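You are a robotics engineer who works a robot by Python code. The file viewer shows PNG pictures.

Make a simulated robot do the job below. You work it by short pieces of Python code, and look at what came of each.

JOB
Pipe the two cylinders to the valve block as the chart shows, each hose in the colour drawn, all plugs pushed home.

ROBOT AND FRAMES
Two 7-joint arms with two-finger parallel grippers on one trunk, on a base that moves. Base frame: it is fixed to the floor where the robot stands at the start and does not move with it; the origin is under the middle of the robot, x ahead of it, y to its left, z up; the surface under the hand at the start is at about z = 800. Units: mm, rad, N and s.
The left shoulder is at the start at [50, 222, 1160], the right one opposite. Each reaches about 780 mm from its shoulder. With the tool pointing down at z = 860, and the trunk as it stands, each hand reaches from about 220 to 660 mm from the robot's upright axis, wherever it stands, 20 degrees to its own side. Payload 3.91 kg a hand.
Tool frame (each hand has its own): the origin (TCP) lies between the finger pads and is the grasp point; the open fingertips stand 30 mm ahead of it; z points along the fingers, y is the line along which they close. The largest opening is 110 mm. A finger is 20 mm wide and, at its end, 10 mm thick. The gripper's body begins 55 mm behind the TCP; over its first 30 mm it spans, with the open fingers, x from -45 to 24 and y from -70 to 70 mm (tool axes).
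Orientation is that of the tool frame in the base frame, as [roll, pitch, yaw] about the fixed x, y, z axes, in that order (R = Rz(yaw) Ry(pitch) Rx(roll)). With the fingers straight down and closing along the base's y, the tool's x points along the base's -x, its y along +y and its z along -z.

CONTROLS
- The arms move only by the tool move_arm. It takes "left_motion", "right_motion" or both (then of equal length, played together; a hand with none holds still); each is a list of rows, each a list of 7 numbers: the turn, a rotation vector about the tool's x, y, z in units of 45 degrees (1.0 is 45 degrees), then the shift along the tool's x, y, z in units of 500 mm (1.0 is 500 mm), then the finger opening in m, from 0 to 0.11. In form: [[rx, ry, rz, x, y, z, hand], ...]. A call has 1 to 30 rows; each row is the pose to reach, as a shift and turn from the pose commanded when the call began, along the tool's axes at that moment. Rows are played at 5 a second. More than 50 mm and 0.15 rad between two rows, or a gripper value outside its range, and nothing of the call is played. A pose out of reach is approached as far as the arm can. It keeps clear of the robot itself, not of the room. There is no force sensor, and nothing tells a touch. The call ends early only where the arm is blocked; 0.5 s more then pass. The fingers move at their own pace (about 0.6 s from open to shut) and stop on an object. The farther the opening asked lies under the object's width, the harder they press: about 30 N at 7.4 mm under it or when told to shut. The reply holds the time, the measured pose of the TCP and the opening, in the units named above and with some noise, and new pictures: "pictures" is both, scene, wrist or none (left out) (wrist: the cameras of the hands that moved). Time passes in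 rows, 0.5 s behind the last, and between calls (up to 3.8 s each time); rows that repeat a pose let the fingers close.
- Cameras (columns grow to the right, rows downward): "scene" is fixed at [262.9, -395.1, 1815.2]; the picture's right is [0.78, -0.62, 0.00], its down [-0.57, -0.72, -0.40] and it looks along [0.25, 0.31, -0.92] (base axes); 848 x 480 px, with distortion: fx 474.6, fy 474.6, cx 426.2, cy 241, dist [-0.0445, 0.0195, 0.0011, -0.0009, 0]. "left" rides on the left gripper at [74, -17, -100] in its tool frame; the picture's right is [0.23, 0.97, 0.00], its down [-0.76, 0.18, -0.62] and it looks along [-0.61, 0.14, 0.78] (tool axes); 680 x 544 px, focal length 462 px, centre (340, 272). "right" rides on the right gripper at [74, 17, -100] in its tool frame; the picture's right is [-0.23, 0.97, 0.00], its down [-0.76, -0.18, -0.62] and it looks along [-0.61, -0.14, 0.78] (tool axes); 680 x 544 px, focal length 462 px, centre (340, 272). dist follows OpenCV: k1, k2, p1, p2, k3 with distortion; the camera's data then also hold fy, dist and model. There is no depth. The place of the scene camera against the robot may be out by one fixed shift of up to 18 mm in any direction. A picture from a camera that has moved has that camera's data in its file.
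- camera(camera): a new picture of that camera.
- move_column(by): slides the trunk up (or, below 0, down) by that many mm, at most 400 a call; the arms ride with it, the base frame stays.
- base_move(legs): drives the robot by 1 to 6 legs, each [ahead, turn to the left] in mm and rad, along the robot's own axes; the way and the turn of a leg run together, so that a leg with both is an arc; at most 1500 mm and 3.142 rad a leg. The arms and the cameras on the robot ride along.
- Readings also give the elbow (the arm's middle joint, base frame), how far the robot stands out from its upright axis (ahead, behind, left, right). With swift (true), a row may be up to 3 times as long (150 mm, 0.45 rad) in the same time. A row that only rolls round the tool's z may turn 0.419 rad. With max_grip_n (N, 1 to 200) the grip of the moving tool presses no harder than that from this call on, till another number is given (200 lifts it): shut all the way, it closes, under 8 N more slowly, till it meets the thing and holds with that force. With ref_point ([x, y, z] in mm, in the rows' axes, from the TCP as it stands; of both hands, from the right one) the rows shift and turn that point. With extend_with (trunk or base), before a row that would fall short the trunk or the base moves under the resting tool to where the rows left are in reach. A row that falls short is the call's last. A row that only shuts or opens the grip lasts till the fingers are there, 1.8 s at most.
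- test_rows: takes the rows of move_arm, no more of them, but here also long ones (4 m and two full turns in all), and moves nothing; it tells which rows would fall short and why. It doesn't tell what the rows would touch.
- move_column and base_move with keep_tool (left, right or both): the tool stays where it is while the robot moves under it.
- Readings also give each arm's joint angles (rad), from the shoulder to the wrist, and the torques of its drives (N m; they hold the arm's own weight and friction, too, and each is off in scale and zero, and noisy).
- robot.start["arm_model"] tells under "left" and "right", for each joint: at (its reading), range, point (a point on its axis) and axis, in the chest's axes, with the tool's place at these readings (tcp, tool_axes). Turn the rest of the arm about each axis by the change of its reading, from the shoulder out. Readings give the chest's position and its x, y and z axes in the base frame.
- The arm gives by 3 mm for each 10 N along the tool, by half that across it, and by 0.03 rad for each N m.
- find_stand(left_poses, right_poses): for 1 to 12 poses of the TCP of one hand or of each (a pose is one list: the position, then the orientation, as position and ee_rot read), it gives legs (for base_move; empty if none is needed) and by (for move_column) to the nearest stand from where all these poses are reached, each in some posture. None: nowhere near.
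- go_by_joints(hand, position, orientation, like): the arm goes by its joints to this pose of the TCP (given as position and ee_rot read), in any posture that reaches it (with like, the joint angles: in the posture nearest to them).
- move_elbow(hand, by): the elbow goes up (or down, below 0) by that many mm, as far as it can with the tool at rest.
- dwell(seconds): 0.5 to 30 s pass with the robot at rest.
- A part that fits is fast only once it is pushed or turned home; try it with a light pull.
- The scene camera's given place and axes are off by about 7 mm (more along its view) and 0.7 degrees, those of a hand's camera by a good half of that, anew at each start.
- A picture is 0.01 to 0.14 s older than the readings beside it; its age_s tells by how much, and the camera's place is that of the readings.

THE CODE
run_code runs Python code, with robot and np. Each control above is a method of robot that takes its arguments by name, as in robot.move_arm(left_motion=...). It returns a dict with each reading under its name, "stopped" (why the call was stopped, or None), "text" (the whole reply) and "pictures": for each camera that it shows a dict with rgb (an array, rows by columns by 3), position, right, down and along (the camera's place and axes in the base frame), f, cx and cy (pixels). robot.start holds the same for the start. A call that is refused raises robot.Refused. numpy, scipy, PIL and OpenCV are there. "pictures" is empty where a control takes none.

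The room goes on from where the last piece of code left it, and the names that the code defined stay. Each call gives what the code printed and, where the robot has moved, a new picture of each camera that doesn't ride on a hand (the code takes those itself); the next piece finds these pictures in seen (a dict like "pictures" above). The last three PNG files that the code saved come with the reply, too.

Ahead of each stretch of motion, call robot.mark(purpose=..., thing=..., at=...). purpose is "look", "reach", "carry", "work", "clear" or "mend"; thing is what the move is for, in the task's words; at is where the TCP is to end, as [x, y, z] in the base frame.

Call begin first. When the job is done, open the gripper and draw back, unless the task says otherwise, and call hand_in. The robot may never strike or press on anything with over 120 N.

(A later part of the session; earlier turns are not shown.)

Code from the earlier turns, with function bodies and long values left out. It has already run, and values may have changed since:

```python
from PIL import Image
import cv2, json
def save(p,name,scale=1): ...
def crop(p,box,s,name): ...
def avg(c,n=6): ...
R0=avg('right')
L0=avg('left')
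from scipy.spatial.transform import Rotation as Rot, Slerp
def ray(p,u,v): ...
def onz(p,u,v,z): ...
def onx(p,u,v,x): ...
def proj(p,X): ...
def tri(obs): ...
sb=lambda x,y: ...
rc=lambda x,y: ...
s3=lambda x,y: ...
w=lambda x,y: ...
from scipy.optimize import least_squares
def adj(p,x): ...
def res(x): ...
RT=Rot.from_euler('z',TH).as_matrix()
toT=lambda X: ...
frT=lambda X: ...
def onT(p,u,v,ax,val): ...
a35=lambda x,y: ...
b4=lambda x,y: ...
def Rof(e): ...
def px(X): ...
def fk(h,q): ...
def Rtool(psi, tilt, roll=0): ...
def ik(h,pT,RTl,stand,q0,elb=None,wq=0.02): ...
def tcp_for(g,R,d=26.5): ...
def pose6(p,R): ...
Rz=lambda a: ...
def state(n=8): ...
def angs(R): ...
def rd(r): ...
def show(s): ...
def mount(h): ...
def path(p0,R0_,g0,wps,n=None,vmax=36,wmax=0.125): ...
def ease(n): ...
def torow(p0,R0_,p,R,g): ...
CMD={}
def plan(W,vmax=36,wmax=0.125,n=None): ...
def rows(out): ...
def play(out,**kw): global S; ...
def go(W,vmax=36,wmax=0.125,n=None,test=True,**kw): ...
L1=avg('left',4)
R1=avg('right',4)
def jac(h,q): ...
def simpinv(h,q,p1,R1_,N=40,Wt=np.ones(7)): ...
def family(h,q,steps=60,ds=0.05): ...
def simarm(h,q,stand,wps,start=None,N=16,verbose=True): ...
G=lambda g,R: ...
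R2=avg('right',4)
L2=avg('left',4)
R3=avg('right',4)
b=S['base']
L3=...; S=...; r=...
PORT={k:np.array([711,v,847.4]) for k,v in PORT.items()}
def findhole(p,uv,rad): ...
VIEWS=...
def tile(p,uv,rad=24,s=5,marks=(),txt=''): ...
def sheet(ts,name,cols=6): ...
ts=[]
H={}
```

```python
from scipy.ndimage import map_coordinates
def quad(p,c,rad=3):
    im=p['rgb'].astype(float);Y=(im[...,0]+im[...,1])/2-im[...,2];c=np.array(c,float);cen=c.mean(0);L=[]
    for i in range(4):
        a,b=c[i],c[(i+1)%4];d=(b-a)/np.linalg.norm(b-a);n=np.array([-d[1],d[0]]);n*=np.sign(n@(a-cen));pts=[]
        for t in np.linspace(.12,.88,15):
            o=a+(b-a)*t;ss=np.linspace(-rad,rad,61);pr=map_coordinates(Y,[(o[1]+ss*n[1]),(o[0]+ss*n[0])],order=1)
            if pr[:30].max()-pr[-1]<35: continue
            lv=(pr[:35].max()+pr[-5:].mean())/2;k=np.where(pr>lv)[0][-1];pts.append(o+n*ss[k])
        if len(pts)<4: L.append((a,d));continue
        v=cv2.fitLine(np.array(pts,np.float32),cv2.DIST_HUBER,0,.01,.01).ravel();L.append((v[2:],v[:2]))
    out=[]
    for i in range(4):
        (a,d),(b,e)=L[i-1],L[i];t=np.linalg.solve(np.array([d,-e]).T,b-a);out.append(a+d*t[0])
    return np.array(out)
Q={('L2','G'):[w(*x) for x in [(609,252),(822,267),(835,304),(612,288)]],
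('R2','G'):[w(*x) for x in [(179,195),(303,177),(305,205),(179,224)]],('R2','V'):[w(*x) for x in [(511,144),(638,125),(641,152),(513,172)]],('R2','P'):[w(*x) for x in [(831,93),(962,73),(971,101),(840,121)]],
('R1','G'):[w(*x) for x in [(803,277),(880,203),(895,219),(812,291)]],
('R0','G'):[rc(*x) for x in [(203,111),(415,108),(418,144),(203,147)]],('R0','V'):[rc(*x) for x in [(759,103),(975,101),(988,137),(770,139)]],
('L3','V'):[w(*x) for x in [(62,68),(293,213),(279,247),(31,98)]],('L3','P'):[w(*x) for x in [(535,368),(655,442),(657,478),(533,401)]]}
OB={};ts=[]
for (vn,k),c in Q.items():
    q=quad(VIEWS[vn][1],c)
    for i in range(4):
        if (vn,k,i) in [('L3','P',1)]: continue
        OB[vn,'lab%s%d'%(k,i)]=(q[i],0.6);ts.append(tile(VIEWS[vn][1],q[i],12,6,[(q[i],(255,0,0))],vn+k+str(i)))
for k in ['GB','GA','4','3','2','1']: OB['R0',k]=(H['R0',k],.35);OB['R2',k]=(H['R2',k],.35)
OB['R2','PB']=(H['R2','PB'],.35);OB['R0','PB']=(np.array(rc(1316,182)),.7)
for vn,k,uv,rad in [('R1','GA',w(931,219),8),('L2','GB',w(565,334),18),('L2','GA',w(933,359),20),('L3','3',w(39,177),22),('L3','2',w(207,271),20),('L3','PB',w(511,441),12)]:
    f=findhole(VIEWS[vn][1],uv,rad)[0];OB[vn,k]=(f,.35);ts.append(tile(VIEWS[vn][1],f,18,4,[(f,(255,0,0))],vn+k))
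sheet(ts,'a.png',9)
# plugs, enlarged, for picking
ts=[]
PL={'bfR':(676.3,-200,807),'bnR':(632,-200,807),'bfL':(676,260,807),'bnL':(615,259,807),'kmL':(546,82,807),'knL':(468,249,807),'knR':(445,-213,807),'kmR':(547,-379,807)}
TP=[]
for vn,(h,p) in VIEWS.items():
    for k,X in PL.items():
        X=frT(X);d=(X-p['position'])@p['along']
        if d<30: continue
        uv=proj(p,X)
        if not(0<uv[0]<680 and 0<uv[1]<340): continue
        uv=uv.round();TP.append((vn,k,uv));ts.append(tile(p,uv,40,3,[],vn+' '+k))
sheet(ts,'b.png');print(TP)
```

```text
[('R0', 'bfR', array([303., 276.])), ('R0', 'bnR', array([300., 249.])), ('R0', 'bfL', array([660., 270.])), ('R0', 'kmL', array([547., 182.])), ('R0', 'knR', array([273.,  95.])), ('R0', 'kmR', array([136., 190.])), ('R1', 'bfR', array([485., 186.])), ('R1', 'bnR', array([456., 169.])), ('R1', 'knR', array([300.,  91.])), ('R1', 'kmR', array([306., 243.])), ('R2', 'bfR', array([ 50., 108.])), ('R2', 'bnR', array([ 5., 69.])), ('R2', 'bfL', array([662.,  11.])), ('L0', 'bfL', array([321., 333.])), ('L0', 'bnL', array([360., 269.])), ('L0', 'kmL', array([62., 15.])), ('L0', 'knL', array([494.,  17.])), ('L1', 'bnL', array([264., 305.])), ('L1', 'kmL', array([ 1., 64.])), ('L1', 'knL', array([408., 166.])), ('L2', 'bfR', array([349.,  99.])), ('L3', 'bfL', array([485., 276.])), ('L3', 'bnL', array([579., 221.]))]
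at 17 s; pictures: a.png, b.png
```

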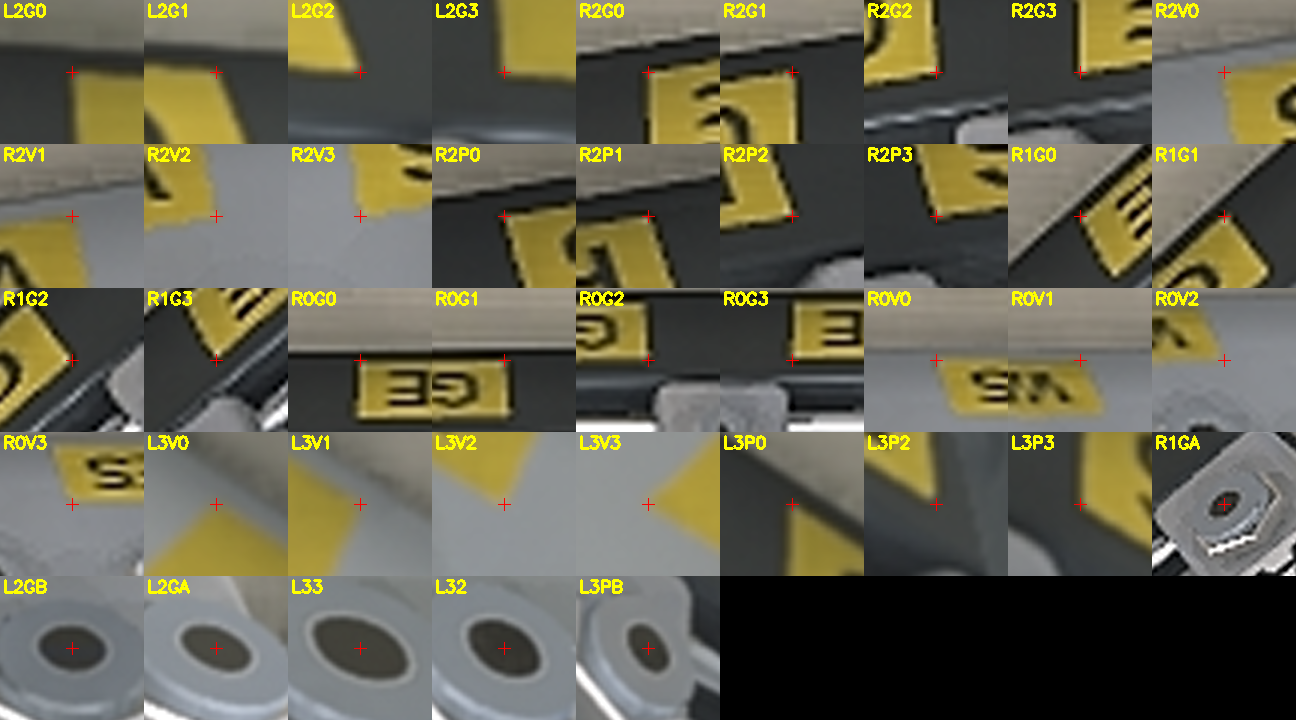

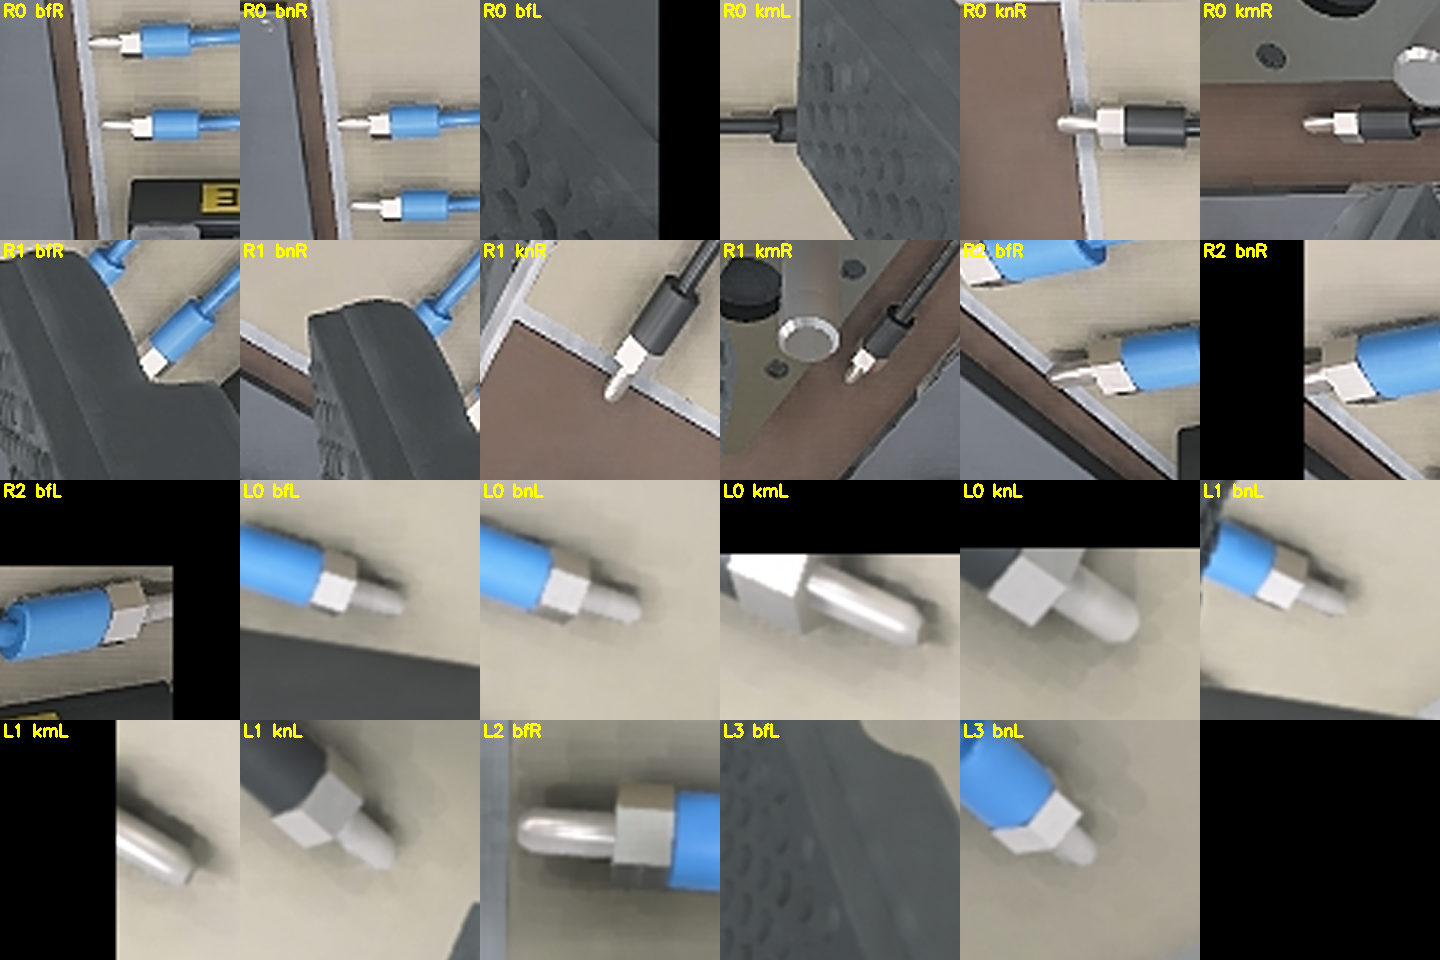

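```python
pk={('R0','bfR'):(108,126),('R0','bnR'):(345,123),('R0','knR'):(1066,123),('R0','kmR'):(1311,123),('R1','knR'):(612,395),('R1','kmR'):(851,378),('R2','bfR'):(1059,379),('L0','bfL'):(395,603),('L0','bnL'):(630,609),('L0','kmL'):(903,626),('L0','knL'):(1120,622),('L1','bnL'):(1337,603),('L1','kmL'):(176,866),('L1','knL'):(380,853),('L2','bfR'):(539,832),('L3','bnL'):(1081,850)}
for vn,k,uv in TP:
    if (vn,k) in pk:
        x,y=pk[vn,k];OB[vn,'tip'+k]=(uv-40+np.array([x%240,y%240])/3,0.9)
def camT(p):  # camera pose in the bench frame
    return toT(p['position']),RT.T@np.array([p['right'],p['down'],p['along']]).T
def orth(M):
    U,_,V=np.linalg.svd(M);return U@V
def corr(p,m,dv=np.zeros(6)):
    o,M=camT(p);M=orth(M)
    return o+M@m[:3]+dv[:3],Rot.from_rotvec(dv[3:]).as_matrix()@M@Rot.from_rotvec(m[3:6]).as_matrix()
FOC=461.6
def pj(cam,X,f=FOC):
    c=(np.array(X,float)-cam[0])@cam[1];return np.stack([340+OFF+f*c[...,0]/c[...,2],272+OFF+f*c[...,1]/c[...,2]],-1)
OFF=-0.5
def rayT(cam,uv,f=FOC):
    d=cam[1]@np.array([(uv[0]-340-OFF)/f,(uv[1]-272-OFF)/f,1]);return cam[0],d/np.linalg.norm(d)
def hit(cam,uv,ax,val):
    o,d=rayT(cam,uv);return o+d*(val-o[ax])/d[ax]
PTS={}
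MT={'left':np.zeros(6),'right':np.zeros(6)}
EXTRA=[]
def BA(verbose=True):
    global MT,DV,PTS,YAW,TIPZ
    vs=sorted({v for v,k in OB});ks=sorted({k for v,k in OB})
    for k in ks:
        if k not in PTS:
            v=[v for v,kk in OB if kk==k][0];cam=corr(VIEWS[v][1],MT[VIEWS[v][0]])
            PTS[k]=hit(cam,OB[v,k][0],2,807) if k.startswith('tip') else hit(cam,OB[v,k][0],0,715)
    def un(x):
        return {'left':x[:6],'right':x[6:12]},x[12:17],dict(zip(vs,x[17:17+6*len(vs)].reshape(-1,6))),dict(zip(ks,x[17+6*len(vs):].reshape(-1,3)))
    def f(x):
        m,g,dv,X=un(x);C={v:corr(VIEWS[v][1],m[VIEWS[v][0]],dv[v]) for v in vs};r=[]
        for (v,k),(uv,sg) in OB.items(): r+=list((pj(C[v],X[k])-uv)/sg)
        for h in m: r+=list(m[h][:3]/2.5)+list(m[h][3:]/0.005)
        for v in vs: r+=list(dv[v][:3]/0.8)+list(dv[v][3:]/0.0015)
        for k in ks:
            if k in PORT: r+=[(X[k][0]-g[0]-g[1]*X[k][1])/0.1,(X[k][2]-g[2])/0.1]
            elif k.startswith('tip'): r.append((X[k][2]-g[3])/0.4)
        r.append(g[4])
        for e in EXTRA: r+=list(e(m,C,X))
        return np.array(r)
    x0=np.r_[MT['left'],MT['right'],711,0,847,807,0,np.zeros(6*len(vs)),np.ravel([PTS[k] for k in ks])]
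    s=least_squares(f,x0,loss='soft_l1',f_scale=2,x_scale='jac');MT,g,DV,X=un(s.x);PTS.update(X);YAW=g[1];TIPZ=g[3]
    sd=np.sqrt(np.diag(np.linalg.pinv(s.jac.T@s.jac)))
    if verbose:
        print('cost',s.cost,'n',len(s.fun)-len(x0))
        for i,h in enumerate(MT): print(h,MT[h][:3],MT[h][3:]*57.3,'sd',sd[6*i:6*i+3],sd[6*i+3:6*i+6]*57.3)
        print('port u %.2f slope %.4f z %.2f tipz %.2f'%tuple(g[:4]),'sd',sd[12:16])
        print({k:X[k].round(1).tolist() for k in ks if not k.startswith('lab')})
        print({v:DV[v][:3].round(1).tolist() for v in vs})
        rr=s.fun[:2*len(OB)].reshape(-1,2);print('big',[(k,r.round(1).tolist()) for k,r in zip(OB,rr) if np.abs(r).max()>2.2])
    for k in PORT:
        PORT[k]=X[k].copy() if k in X else np.array([g[0]+g[1]*PORT[k][1],PORT[k][1],g[2]])
BA()
print({k:PTS[k].round(1).tolist() for k in PTS if k.startswith('lab')})
```

```text
cost 11.358557874254057 n 79
left [-1.73  3.2   0.23] [-0.35 -0.01 -0.15] sd [1.41 1.53 1.58] [0.21 0.21 0.14]
right [-2.89  0.74  2.06] [ 0.02 -0.35 -0.06] sd [1.47 1.64 1.22] [0.17 0.15 0.12]
port u 706.97 slope 0.0008 z 857.63 tipz 809.44 sd [1.56 0.   1.84 1.93]
{'1': [707.1, 108.8, 857.6], '2': [707.0, 68.8, 857.6], '3': [707.0, 28.8, 857.6], '4': [707.0, -11.3, 857.6], 'GA': [706.9, -85.2, 857.6], 'GB': [706.8, -187.3, 857.6], 'PB': [707.1, 172.9, 857.6], 'tipbfL': [679.2, 268.2, 809.4], 'tipbfR': [679.4, -211.0, 809.5], 'tipbnL': [619.4, 265.6, 809.4], 'tipbnR': [635.1, -212.5, 809.4], 'tipkmL': [550.2, 90.2, 809.4], 'tipkmR': [549.8, -388.4, 809.4], 'tipknL': [472.2, 255.4, 809.4], 'tipknR': [448.5, -223.5, 809.5]}
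{'L0': [-0.1, -0.5, -0.0], 'L1': [0.3, 0.2, 0.2], 'L2': [-0.1, -0.6, -0.3], 'L3': [-0.4, 1.1, 0.3], 'R0': [0.7, -0.2, 0.2], 'R1': [-0.3, 0.0, -0.1], 'R2': [-0.1, 0.2, -0.3]}
big []
{'labG0': [715.0, -171.5, 808.1], 'labG1': [714.8, -101.3, 808.6], 'labG2': [715.0, -101.2, 826.8], 'labG3': [715.1, -171.4, 826.5], 'labP0': [714.8, 188.6, 808.8], 'labP1': [463.7, 66.0, 983.0], 'labP2': [714.9, 258.8, 827.2], 'labP3': [715.5, 188.9, 826.4], 'labV0': [715.2, 13.8, 808.7], 'labV1': [715.1, 83.6, 808.8], 'labV2': [714.4, 83.6, 827.0], 'labV3': [714.8, 14.0, 826.7]}
at 17 s; pictures: none, as the robot has not moved
```

```python
def nominal(h):
    sg=1 if h=='left' else -1
    o=np.array([74,-17*sg,-100.])
    M=np.array([[0.2263*sg,-0.7613,-0.6076],[0.9741,0.1765*sg,0.1415*sg],[0,-0.624,0.7814]])
    return o,orth(M)
def camtool(h,m=None):
    m=MT[h] if m is None else m
    o,M=nominal(h);return o+M@m[:3],M@Rot.from_rotvec(m[3:]).as_matrix()
ts=[];FT=[]
for vn,g in [('L0',110),('L1',55.9),('R0',110),('R1',56.1)]:
    h,p=VIEWS[vn];c=camtool(h)
    for sy in (-1,1):
        a=pj(c,[10,sy*g/2,30]);b=pj(c,[-10,sy*g/2,30]);uv=((a+b)/2).round();FT.append((vn,sy,g,uv))
        ts.append(tile(p,uv,35,5,[(a,(255,0,0)),(b,(0,255,0))],vn+' %d'%sy))
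sheet(ts,'a.png',4);print(FT)
```

```text
[('L0', -1, 110, array([169., 153.])), ('L0', 1, 110, array([503., 223.])), ('L1', -1, 55.9, array([258., 172.])), ('L1', 1, 55.9, array([427., 207.])), ('R0', -1, 110, array([192., 232.])), ('R0', 1, 110, array([531., 163.])), ('R1', -1, 56.1, array([268., 217.])), ('R1', 1, 56.1, array([441., 182.]))]
at 17 s; pictures: a.png
```

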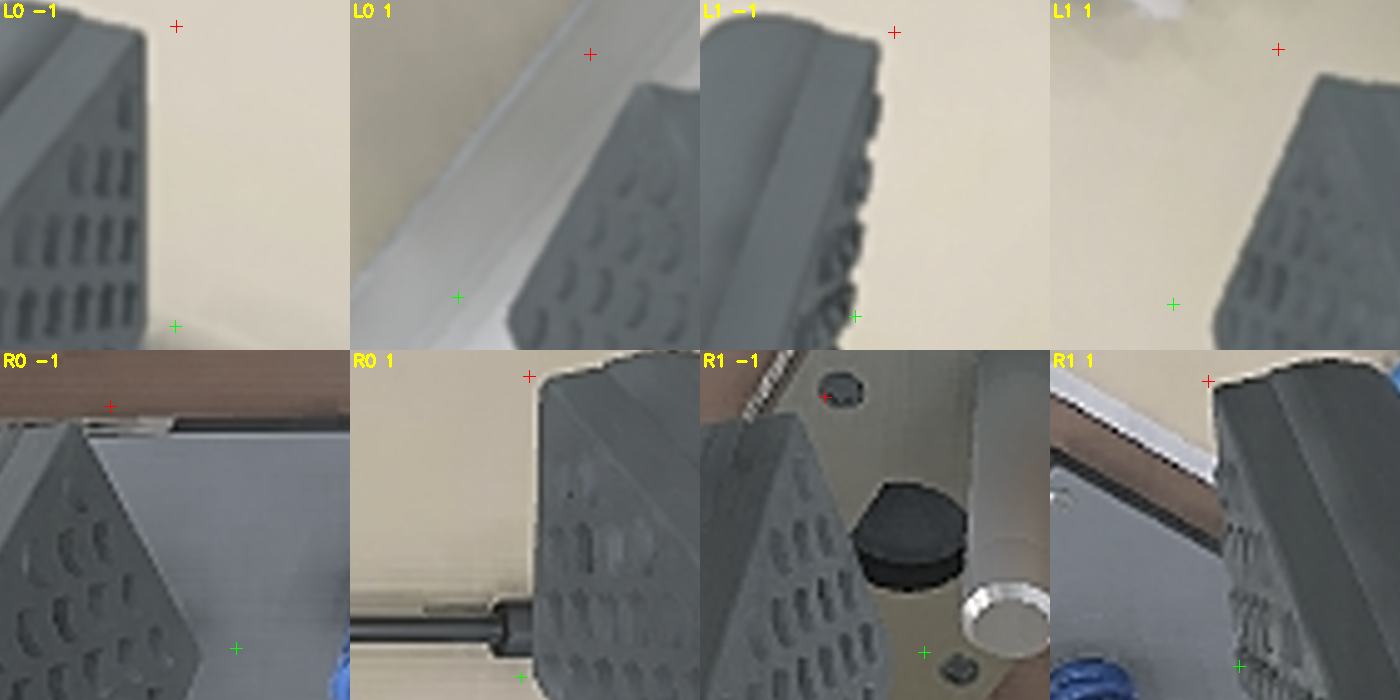

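```python
fp={('L0',-1):[(1,(146,33),.6),(-1,(147,338),2)],('L0',1):[(1,(290,83),.6),(-1,(156,322),.8)],('L1',-1):[(1,(181,41),.6)],('L1',1):[(1,(271,73),.6),(-1,(161,328),1.2)],
('R0',-1):[(1,(79,73),.6),(-1,(203,310),.8)],('R0',1):[(1,(192,33),.6),(-1,(182,335),2)],('R1',-1):[(1,(98,62),.6),(-1,(189,305),1.2)],('R1',1):[(1,(163,38),.6)]}
FO=[(VIEWS[vn][0],sx,sy,g,uv-35+np.array(q)/5,sg) for vn,sy,g,uv in FT for sx,q,sg in fp[vn,sy]]
VIEWS['dummy']=('left',L0)
def fingers(m,C,X):
    a,e,z=FPAR if 'fin' not in X else X['fin'];r=[]
    for h,sx,sy,g,uv,sg in FO: r+=list((pj(camtool(h,m[h]),[sx*a,sy*(g/2+e),z])-uv)/sg)
    return r+[(a-10)/.5,(e-.5)/.7,(z-30)/.6]
# carry the finger shape as a pseudo point with a weightless observation
PTS['fin']=np.array([10,.5,30.]);OB['L0','fin']=(np.zeros(2),1e9);OB.pop(('R2','labP1'),None)
EXTRA[:]=[fingers];BA()
for h in MT: print(h,camtool(h)[0])
def stand():
    r=S;return (S['chest'][0],S['chest'][1],np.radians(12)+0.008,S['chest'][2])
st=(183.7,-85.8,np.radians(12)+0.008,1235)
T_=12
print('right');q=simarm('right',S['right']['q'],st,[G((655,-140,905),Rtool(-45,22,0)),G((635,-183,850),Rtool(-90,T_))]);q=simarm('right',q,st,[G((635,-183,808),Rtool(-90,T_))])
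print('left');q=simarm('left',S['left']['q'],st,[G((619,235,850),Rtool(90,T_))]);q=simarm('left',q,st,[G((619,235,808),Rtool(90,T_))])
```

```text
cost 19.70907948973195 n 110
left [-2.84  1.56  4.2 ] [-0.36  0.09 -0.23] sd [0.53 0.62 0.72] [0.2  0.19 0.09]
right [-1.81  0.39  3.14] [ 0.11 -0.45 -0.09] sd [0.32 0.48 0.7 ] [0.13 0.11 0.07]
port u 709.28 slope -0.0001 z 853.77 tipz 805.84 sd [0.92 0.   1.06 1.27]
{'1': [709.3, 109.7, 853.8], '2': [709.3, 69.5, 853.8], '3': [709.3, 29.3, 853.8], '4': [709.3, -10.9, 853.8], 'GA': [709.3, -85.4, 853.8], 'GB': [709.3, -188.0, 853.8], 'PB': [709.2, 173.9, 853.8], 'fin': [9.8, 1.0, 29.7], 'tipbfL': [680.6, 268.6, 805.8], 'tipbfR': [681.5, -211.8, 805.9], 'tipbnL': [620.9, 266.0, 805.8], 'tipbnR': [636.7, -213.3, 805.8], 'tipkmL': [552.0, 90.7, 805.8], 'tipkmR': [551.0, -390.1, 805.8], 'tipknL': [473.9, 255.4, 805.8], 'tipknR': [449.2, -224.2, 805.9]}
{'L0': [0.2, -0.1, 0.1], 'L1': [0.2, -0.0, 0.1], 'L2': [-0.2, -0.5, 0.3], 'L3': [-0.7, 1.1, 0.5], 'R0': [0.8, -0.4, 0.3], 'R1': [-0.3, 0.1, -0.1], 'R2': [0.1, 0.1, -1.9]}
big []
left [ 69.62 -18.9  -97.69]
right [ 72.2   14.73 -97.79]
right
  right q [ 0.31 -0.19 -0.06  1.67 -0.41 -2.03  1.74] el [ 374. -212.  963.] margin -0.06 j6 rmin 228 elbow v -281..-212
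  right q [ 0.27 -0.19 -0.05  1.57 -0.39 -1.9   1.77] el [ 364. -216.  959.] margin -0.02 j6 rmin 222 elbow v -216..-212
left
  left q [ 0.51  0.03 -0.19  1.42 -0.1  -1.9   1.47] el [341. 181. 984.] margin 0.10 j6 rmin 308 elbow v 181..184
  left q [ 0.47  0.02 -0.19  1.32 -0.1  -1.77  1.49] el [334. 178. 979.] margin 0.12 j6 rmin 303 elbow v 178..180
at 17 s; pictures: none, as the robot has not moved
```

```python
for h in ('left','right'): CMD[h]=(S[h]['p'],S[h]['R'],S[h]['g'])
wp=G((640,-178,880),Rtool(-65,15,22))
qp=simarm('right',S['right']['q'],st,[wp])
robot.mark(purpose='reach',thing='blue hose, right plug',at=list(map(float,frT(wp[0]))))
r=go({'right':[(*wp,40)]});show(S)
R5=avg('right',4);save(R5,'r.png',1.5)
```

```text
right q [ 0.05 -0.07 -0.21  2.06 -0.31 -1.73  1.49] el [ 310. -261.  940.] margin 0.13 j6 rmin 216 elbow v -281..-261
left p [634.   116.67 913.1 ] psi,tilt,roll [27.27 10.89 -0.03] g 55.9 el [349. 182. 986.] q [ 0.54  0.05 -0.5   1.58  0.18 -1.89  0.76]
right p [ 626.52 -175.68  904.2 ] psi,tilt,roll [-65.21  14.8   22.1 ] g 40.5 el [ 310. -265.  941.] q [ 0.05 -0.05 -0.22  2.07 -0.3  -1.74  1.51]
chest [ 183.45  -85.83 1234.5 ] base [162.1, -125.5, 0.012] t 20.4 stopped None
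at 20 s; pictures: scene, r.png
```

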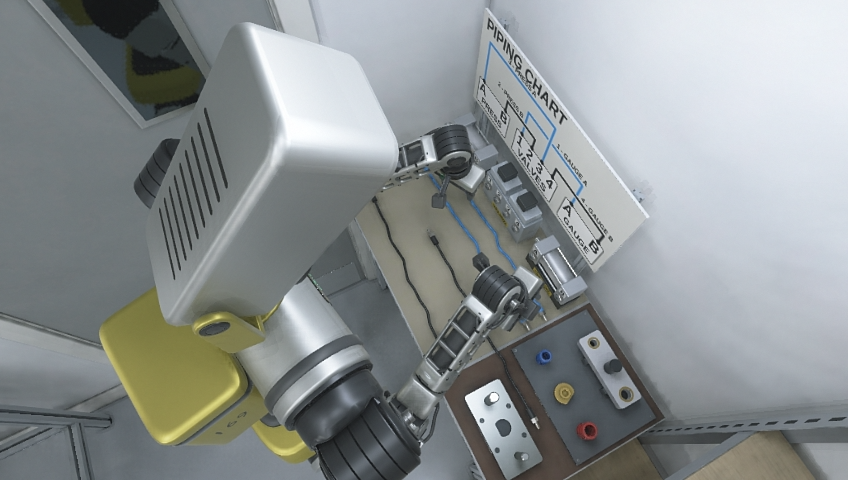

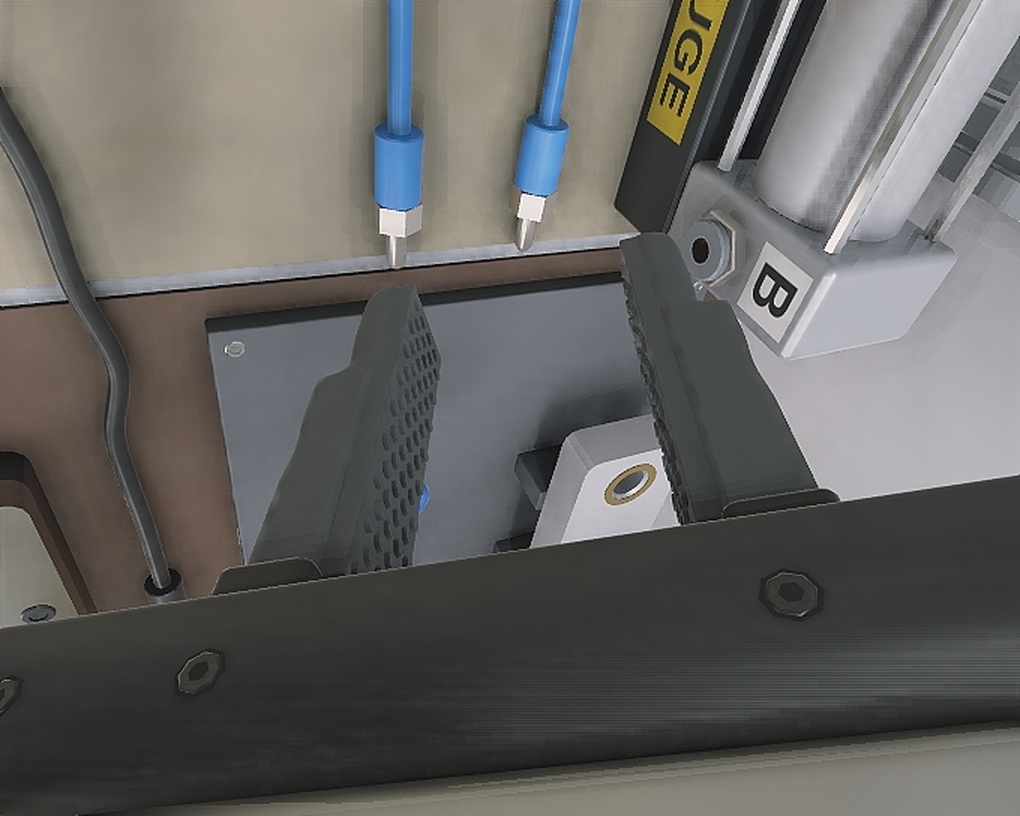

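```python
crop(L2,(310,70,440,130),10,'a.png');crop(R5,(235,60,395,190),8,'b.png')
c=corr(L2,MT['left'],DV['L2'])
for n,q in dict(tip=(483,145),hexfront=(532,146),hexback=(560,148),slback=(631,153),slsideA=(596,126),slsideB=(594,177),stemA=(512,134),stemB=(511,158),hoseA=(680,146),hoseB=(680,168)).items(): print(n,hit(c,w(*q),2,805.8))
print(c[0])
```

```text
tip [ 681.79 -214.83  805.8 ]
hexfront [ 681.01 -200.59  805.8 ]
hexback [ 681.01 -192.44  805.8 ]
slback [ 680.99 -171.75  805.8 ]
slsideA [ 673.63 -183.02  805.8 ]
slsideB [ 689.49 -181.32  805.8 ]
stemA [ 677.79 -206.58  805.8 ]
stemB [ 685.25 -206.48  805.8 ]
hoseA [ 677.78 -158.21  805.8 ]
hoseB [ 684.59 -156.59  805.8 ]
[ 577.49 -203.19  994.23]
at 20 s; pictures: a.png, b.png
```

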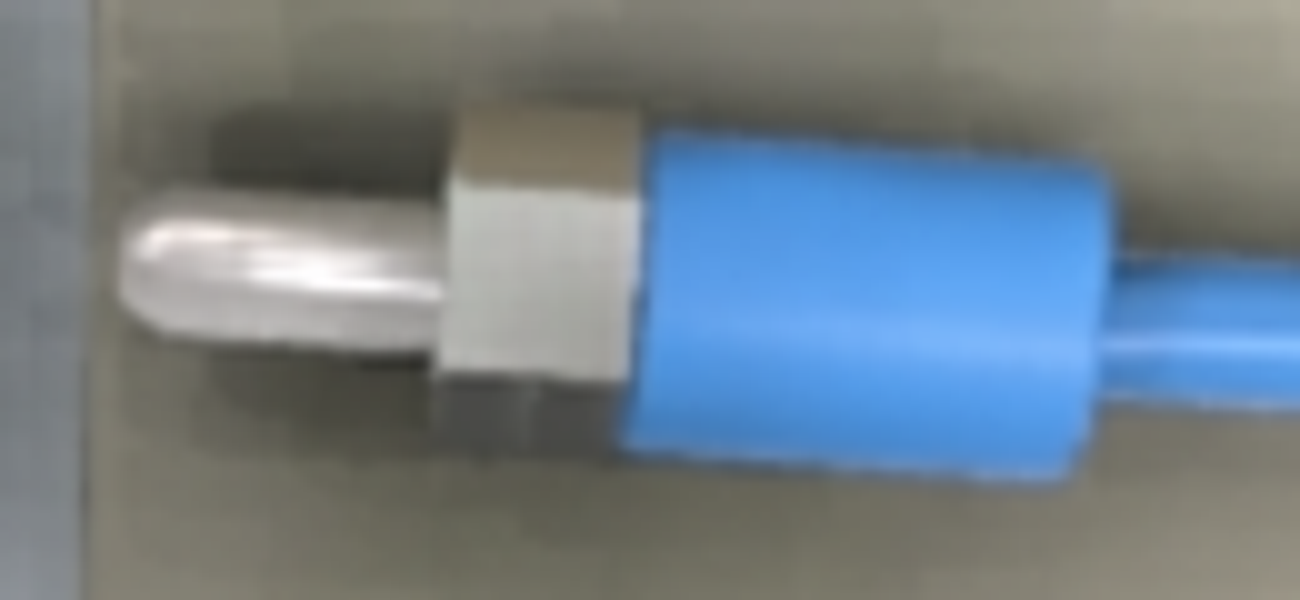

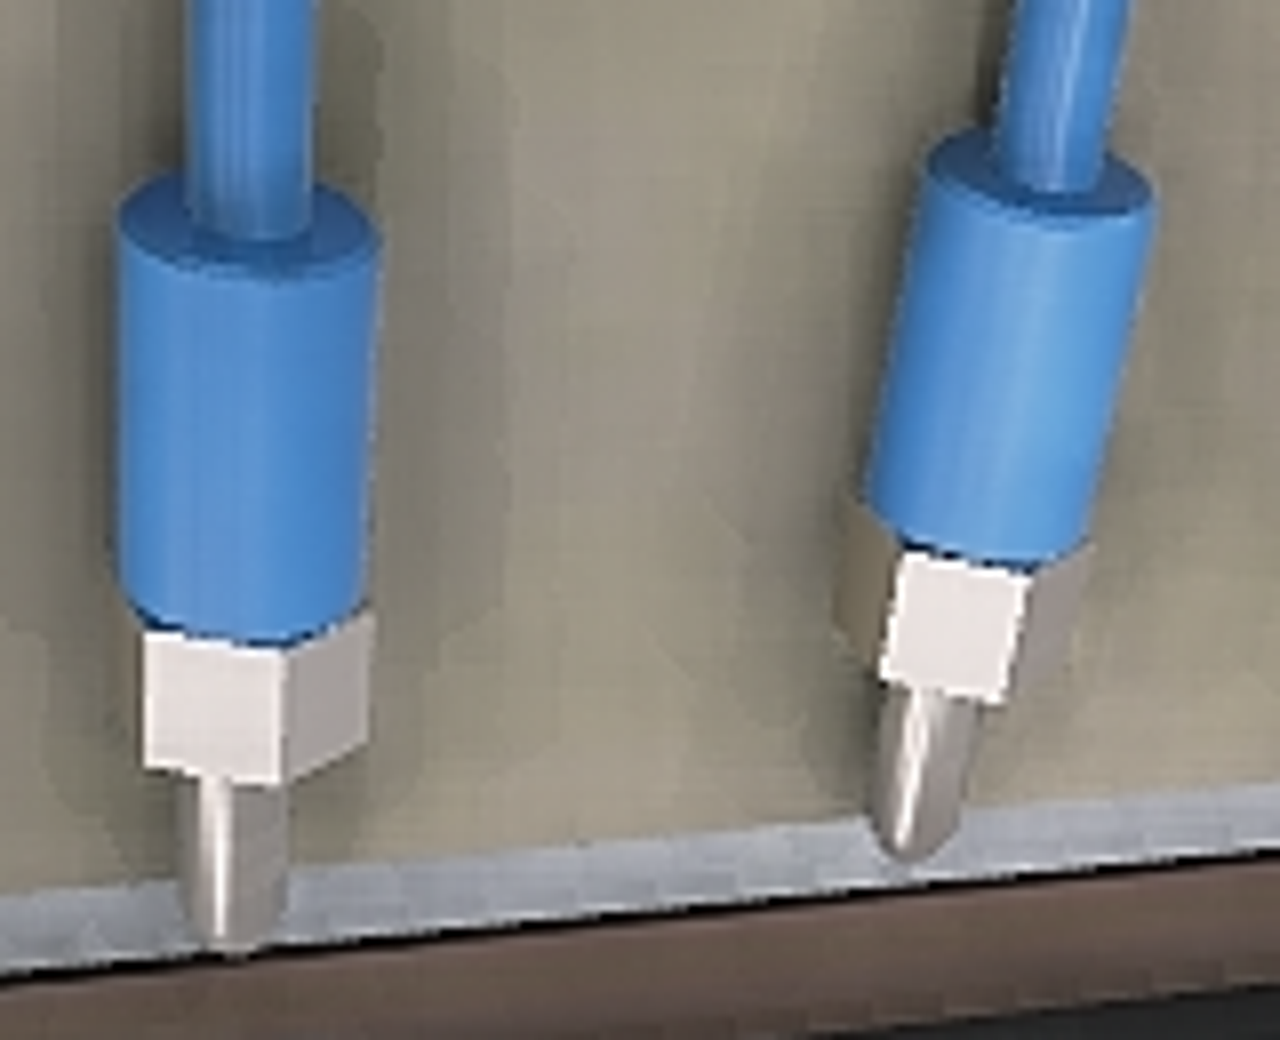

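```python
VIEWS['R5']=('right',R5)
b8=lambda x,y:np.array([235+(x+.5)/8-.5,60+(y+.5)/8-.5])
OB['R5','tipbnR']=(b8(233,905),.8);OB['R5','tipbfR']=(b8(915,820),.8)
OB['R5','GB']=(findhole(R5,w(700,249),14)[0],.4)
q=quad(R5,[w(648,122),w(682,0),w(722,0),w(681,145)]);OB['R5','labG0']=(q[0],.8);OB['R5','labG3']=(q[3],.8)
BA()
c=corr(R5,MT['right'],DV['R5'])
print('bnR rear',hit(c,b8(250,228),2,TIPZ),'bfR rear',hit(c,b8(1040,177),2,TIPZ))
wp=G((622,230,853),Rtool(84,13,-14))
qp=simarm('left',S['left']['q'],st,[wp])
f,T=path(*CMD['left'],[(*wp,38)])
q=S['left']['q']
for s_ in (.1,.2,.35,.5,.75): simarm('left',q,st,[f(s_)[:2]],N=6)
```

```text
cost 21.389890494132928 n 120
left [-2.79  1.54  4.02] [-0.4   0.07 -0.24] sd [0.52 0.62 0.7 ] [0.19 0.19 0.09]
right [-1.82  0.35  3.04] [ 0.08 -0.45 -0.09] sd [0.31 0.48 0.68] [0.12 0.11 0.07]
port u 709.29 slope -0.0005 z 854.26 tipz 806.40 sd [0.85 0.   1.   1.18]
{'1': [709.2, 109.6, 854.3], '2': [709.3, 69.4, 854.3], '3': [709.3, 29.3, 854.3], '4': [709.3, -11.0, 854.3], 'GA': [709.3, -85.4, 854.2], 'GB': [709.4, -188.1, 854.3], 'PB': [709.2, 173.8, 854.3], 'fin': [9.8, 1.0, 29.6], 'tipbfL': [680.4, 268.4, 806.4], 'tipbfR': [681.3, -211.9, 806.5], 'tipbnL': [620.9, 265.8, 806.3], 'tipbnR': [637.1, -213.5, 806.4], 'tipkmL': [552.0, 90.7, 806.4], 'tipkmR': [551.1, -390.1, 806.4], 'tipknL': [473.9, 255.2, 806.4], 'tipknR': [449.3, -224.1, 806.4]}
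{'L0': [0.2, -0.2, 0.2], 'L1': [0.3, -0.0, 0.2], 'L2': [-0.2, -0.5, 0.6], 'L3': [-0.7, 1.1, 0.8], 'R0': [0.7, -0.4, 0.4], 'R1': [-0.2, 0.1, -0.0], 'R2': [0.2, 0.1, -1.7], 'R5': [-0.3, 0.1, -1.0]}
big []
bnR rear [ 635.8  -174.01  806.4 ] bfR rear [ 680.72 -171.89  806.4 ]
  left q [ 0.33  0.05 -0.17  1.67 -0.08 -1.71  1.42] el [295. 178. 960.] margin 0.12 j6 rmin 286 elbow v 178..186
  left q [ 0.52  0.06 -0.46  1.59  0.16 -1.88  0.82] el [342. 185. 986.] margin 0.12 j6 rmin 314 elbow v 184..185
  left q [ 0.49  0.06 -0.42  1.61  0.14 -1.87  0.89] el [336. 186. 982.] margin 0.12 j6 rmin 311 elbow v 185..186
  left q [ 0.46  0.07 -0.37  1.63  0.11 -1.85  0.98] el [327. 186. 977.] margin 0.12 j6 rmin 307 elbow v 185..186
  left q [ 0.42  0.07 -0.32  1.64  0.07 -1.82  1.08] el [318. 185. 972.] margin 0.13 j6 rmin 303 elbow v 185..186
  left q [ 0.37  0.06 -0.24  1.66  0.   -1.77  1.24] el [305. 183. 965.] margin 0.13 j6 rmin 295 elbow v 183..186
at 20 s; pictures: none, as the robot has not moved
```

```python
w1=G((633,155,872),Rtool(44,18,-9))
simarm('left',S['left']['q'],st,[w1]);qp=simarm('left',S['left']['q'],st,[w1,wp])
robot.mark(purpose='reach',thing='blue hose, left plug',at=list(map(float,frT(wp[0]))))
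r=go({'left':[(*w1,48),(*wp,40)]},wmax=0.11);show(S)
L4=avg('left',4);save(L4,'l.png',1.5)
```

```text
left q [ 0.37  0.1  -0.4   1.73  0.07 -1.73  0.98] el [302. 191. 965.] margin 0.13 j6 rmin 301 elbow v 185..191
  left q [ 0.33  0.04 -0.16  1.67 -0.09 -1.71  1.41] el [295. 176. 960.] margin 0.14 j6 rmin 284 elbow v 176..191
left p [615.65 224.61 876.  ] psi,tilt,roll [ 84.16  12.84 -14.29] g 40.0 el [296. 175. 959.] q [ 0.32  0.03 -0.15  1.67 -0.1  -1.7   1.4 ]
right p [ 626.59 -175.56  904.3 ] psi,tilt,roll [-65.09  14.96  21.86] g 40.5 el [ 308. -267.  941.] q [ 0.05 -0.05 -0.23  2.07 -0.3  -1.74  1.51]
chest [ 183.38  -85.95 1234.5 ] base [162.1, -125.5, 0.012] t 23.1 stopped None
at 23 s; pictures: scene, l.png
```

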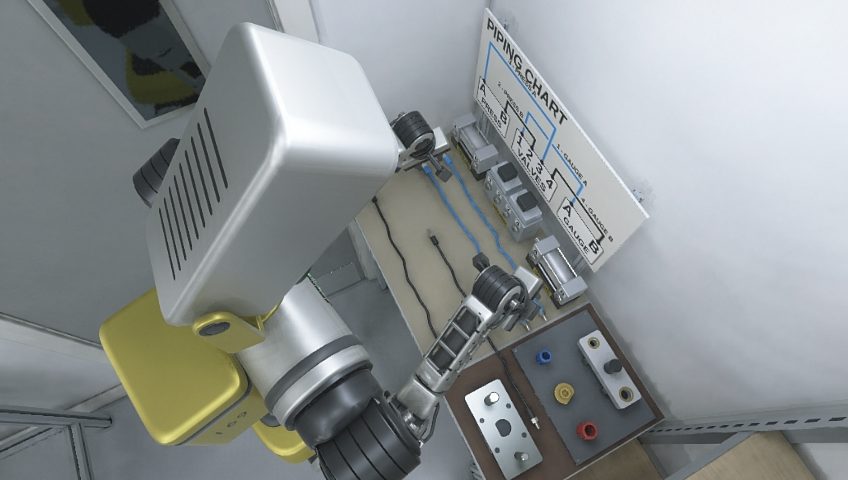

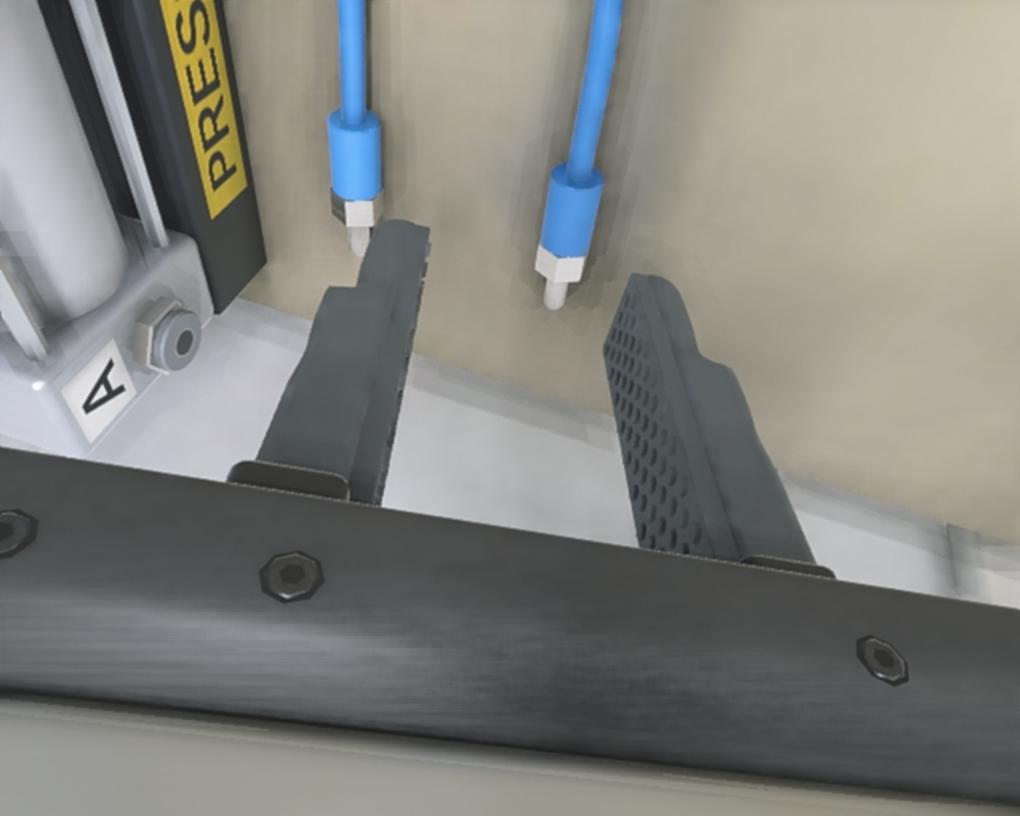

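```python
VIEWS['L4']=('left',L4)
def plugpts(tip,d,n=24):
    d=np.array(d,float);d/=np.linalg.norm(d);a=np.cross(d,[0,0,1.]) if abs(d[2])<.9 else np.cross(d,[1.,0,0]);a/=np.linalg.norm(a);b=np.cross(a,d)
    t=np.linspace(0,2*np.pi,n+1)
    return [tip-d*s+r*(np.outer(np.cos(t),a)+np.outer(np.sin(t),b)) for s,r in [(0.6,1.6),(4,3.2),(14,3.2),(14,7.5),(22,7),(42,7)]]
def view(p,box,s,polys=(),marks=(),name=None):
    M=np.array([[s,0,-box[0]*s],[0,s,-box[1]*s]],float)
    t=cv2.warpAffine(p['rgb'],M,(int((box[2]-box[0])*s),int((box[3]-box[1])*s)),flags=cv2.INTER_CUBIC)
    for pl,c in polys: cv2.polylines(t,[np.round((np.array(pl)-box[:2])*s*16).astype(np.int32)],False,c,1,cv2.LINE_AA,4)
    for m,c in marks: cv2.drawMarker(t,tuple(int(round(x)) for x in (np.array(m)-box[:2])*s),c,cv2.MARKER_CROSS,12,1)
    if name: Image.fromarray(t).save(name)
    return t
f=findhole(L4,w(183,344),14)[0];OB['L4','PA']=(f,.4);PTS['PA']=np.array([709,276,854.])
q=quad(L4,[w(202,0),w(248,184),w(212,220),w(159,0)]);OB['L4','labP2']=(q[2],.8)
OB['L4','tipbnL']=(np.array(w(554,299)),.9);OB['L4','tipbfL']=(np.array(w(359,246)),.9)
BA()
c=corr(L4,MT['left'],DV['L4'])
rl=hit(c,w(577,177),2,TIPZ);print('bnL rear',rl,'bfL rear',hit(c,w(354,120),2,TIPZ))
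dL=PTS['tipbnL']-rl;dL/=np.linalg.norm(dL);tL=PTS['tipbnL']+3*dL
cR=corr(R5,MT['right'],DV['R5']);rr=hit(cR,b8(250,228),2,TIPZ);dR=PTS['tipbnR']-rr;dR/=np.linalg.norm(dR);tR=PTS['tipbnR']+3*dR
print(tL,dL,tR,dR)
a=view(L4,(330,90,420,220),7,[(pj(c,x),(255,0,0)) for x in plugpts(tL,dL)]);b=view(R5,(220,60,310,190),7,[(pj(cR,x),(255,0,0)) for x in plugpts(tR,dR)])
Image.fromarray(np.hstack([a,b])).save('a.png')
```

```text
cost 22.17971384919863 n 127
left [-2.75  1.44  3.94] [-0.45  0.06 -0.25] sd [0.48 0.6  0.68] [0.18 0.17 0.09]
right [-1.85  0.37  2.98] [ 0.07 -0.44 -0.08] sd [0.3  0.48 0.65] [0.12 0.1  0.07]
port u 709.54 slope -0.0001 z 854.19 tipz 806.22 sd [0.76 0.   0.96 1.11]
{'1': [709.5, 109.8, 854.2], '2': [709.5, 69.6, 854.2], '3': [709.5, 29.4, 854.2], '4': [709.5, -10.9, 854.2], 'GA': [709.5, -85.4, 854.2], 'GB': [709.6, -188.1, 854.2], 'PA': [709.5, 276.7, 854.2], 'PB': [709.5, 174.1, 854.2], 'fin': [9.8, 1.0, 29.5], 'tipbfL': [681.7, 268.9, 806.2], 'tipbfR': [681.5, -212.0, 806.3], 'tipbnL': [621.4, 266.3, 806.2], 'tipbnR': [637.3, -213.6, 806.2], 'tipkmL': [552.3, 90.7, 806.2], 'tipkmR': [551.3, -390.2, 806.2], 'tipknL': [474.1, 255.5, 806.2], 'tipknR': [449.4, -224.2, 806.2]}
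{'L0': [0.2, -0.1, 0.4], 'L1': [0.3, 0.0, 0.2], 'L2': [-0.1, -0.6, 0.6], 'L3': [-0.5, 1.2, 0.7], 'L4': [-0.4, -0.3, -0.1], 'R0': [0.7, -0.5, 0.4], 'R1': [-0.2, 0.1, -0.0], 'R2': [0.2, 0.1, -1.7], 'R5': [-0.2, 0.2, -1.0]}
big []
bnL rear [622.9  227.49 806.22] bfL rear [681.45 229.36 806.22]
[621.3  269.31 806.2 ] [-0.04  1.   -0.  ] [ 637.37 -216.58  806.23] [ 0.03 -1.    0.  ]
at 23 s; pictures: a.png
```

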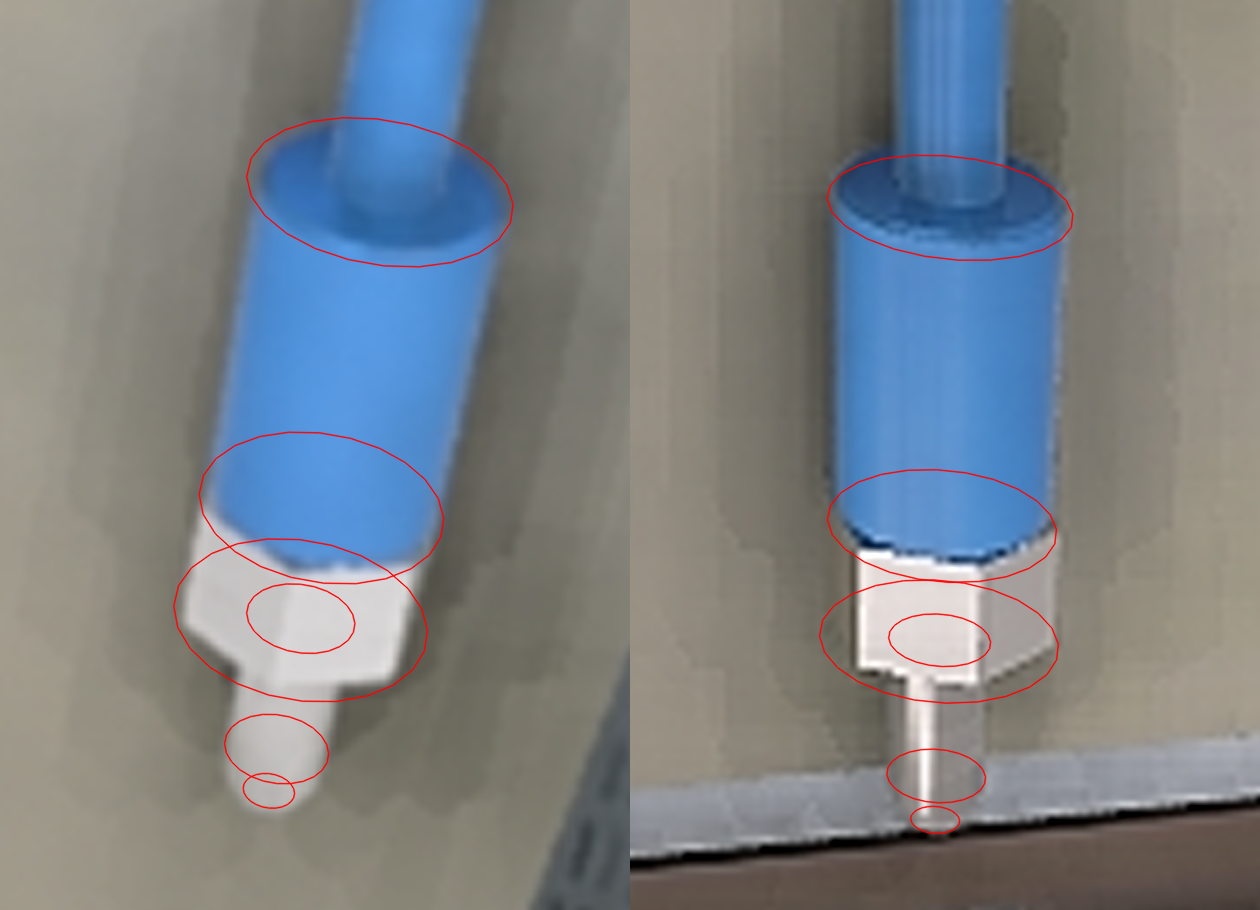

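```python
def plugpts(tip,d,n=24):
    d=np.array(d,float);d/=np.linalg.norm(d);a=np.cross(d,[0,0,1.]) if abs(d[2])<.9 else np.cross(d,[1.,0,0]);a/=np.linalg.norm(a);b=np.cross(a,d)
    t=np.linspace(0,2*np.pi,n+1)
    return [tip-d*s+r*(np.outer(np.cos(t),a)+np.outer(np.sin(t),b)) for s,r in [(0.5,1.6),(4,3.0),(14,3.0),(14,7),(22,6.5),(42,6.5)]]
TILT=10;DG=26.0;BACK=33.5
def GP(g,R): return (np.array(g,float)-R[:,2]*DG,R)
def grasp_pose(tip,d,roll=0):
    psi=np.degrees(np.arctan2(d[1],d[0]));g=np.array(tip)-BACK*np.array(d);g[2]=806.6
    return g,psi
gL,psL=grasp_pose(tL,dL);gR,psR=grasp_pose(tR,dR);print(gL,psL,gR,psR)
WL=[(*GP(gL+[0,-1,22],Rtool(psL-2,TILT+1,-5)),36),(*GP(gL,Rtool(psL,TILT)),34)]
WR=[(*GP(gR+[0,1,26],Rtool(psR+4,TILT+1,8)),36),(*GP(gR,Rtool(psR,TILT)),34)]
simarm('left',S['left']['q'],st,[x[:2] for x in WL]);simarm('right',S['right']['q'],st,[x[:2] for x in WR])
robot.mark(purpose='reach',thing='blue hose, both plugs',at=list(map(float,frT(WL[-1][0]))))
r=go({'left':WL,'right':WR},vmax=16,wmax=0.09);show(S)
for h in CMD: print(h,S[h]['p']-CMD[h][0])
L5=avg('left',4);R6=avg('right',4)
cl=corr(L5,MT['left']);cr=corr(R6,MT['right'])
a=view(L5,(240,100,440,330),3.5,[(pj(cl,x),(255,0,0)) for x in plugpts(tL,dL)]);b=view(R6,(250,100,450,330),3.5,[(pj(cr,x),(255,0,0)) for x in plugpts(tR,dR)])
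Image.fromarray(np.hstack([a,b])).save('a.png')
```

```text
[622.58 235.83 806.6 ] 92.18790302969077 [ 636.25 -183.1   806.6 ] -88.08092558436238
  left q [ 0.49 -0.01 -0.12  1.29 -0.13 -1.76  1.48] el [339. 170. 982.] margin 0.24 j6 rmin 281 elbow v 170..172
  right q [ 0.27 -0.18 -0.04  1.58 -0.35 -1.89  1.74] el [ 363. -219.  958.] margin 0.12 j6 rmin 210 elbow v -263..-219
left p [623.87 231.67 831.5 ] psi,tilt,roll [92.18  9.85 -0.03] g 34.4 el [339. 170. 981.] q [ 0.49 -0.02 -0.12  1.28 -0.13 -1.75  1.47]
right p [ 635.39 -179.42  833.5 ] psi,tilt,roll [-87.77   9.85   0.09] g 34.0 el [ 367. -246.  954.] q [ 0.27 -0.09 -0.12  1.59 -0.23 -1.91  1.82]
chest [ 183.18  -85.99 1235.3 ] base [162.1, -125.5, 0.012] t 25.5 stopped None
left [ 1.11  0.35 -0.71]
right [-0.71 -0.83  1.29]
at 26 s; pictures: scene, a.png
```

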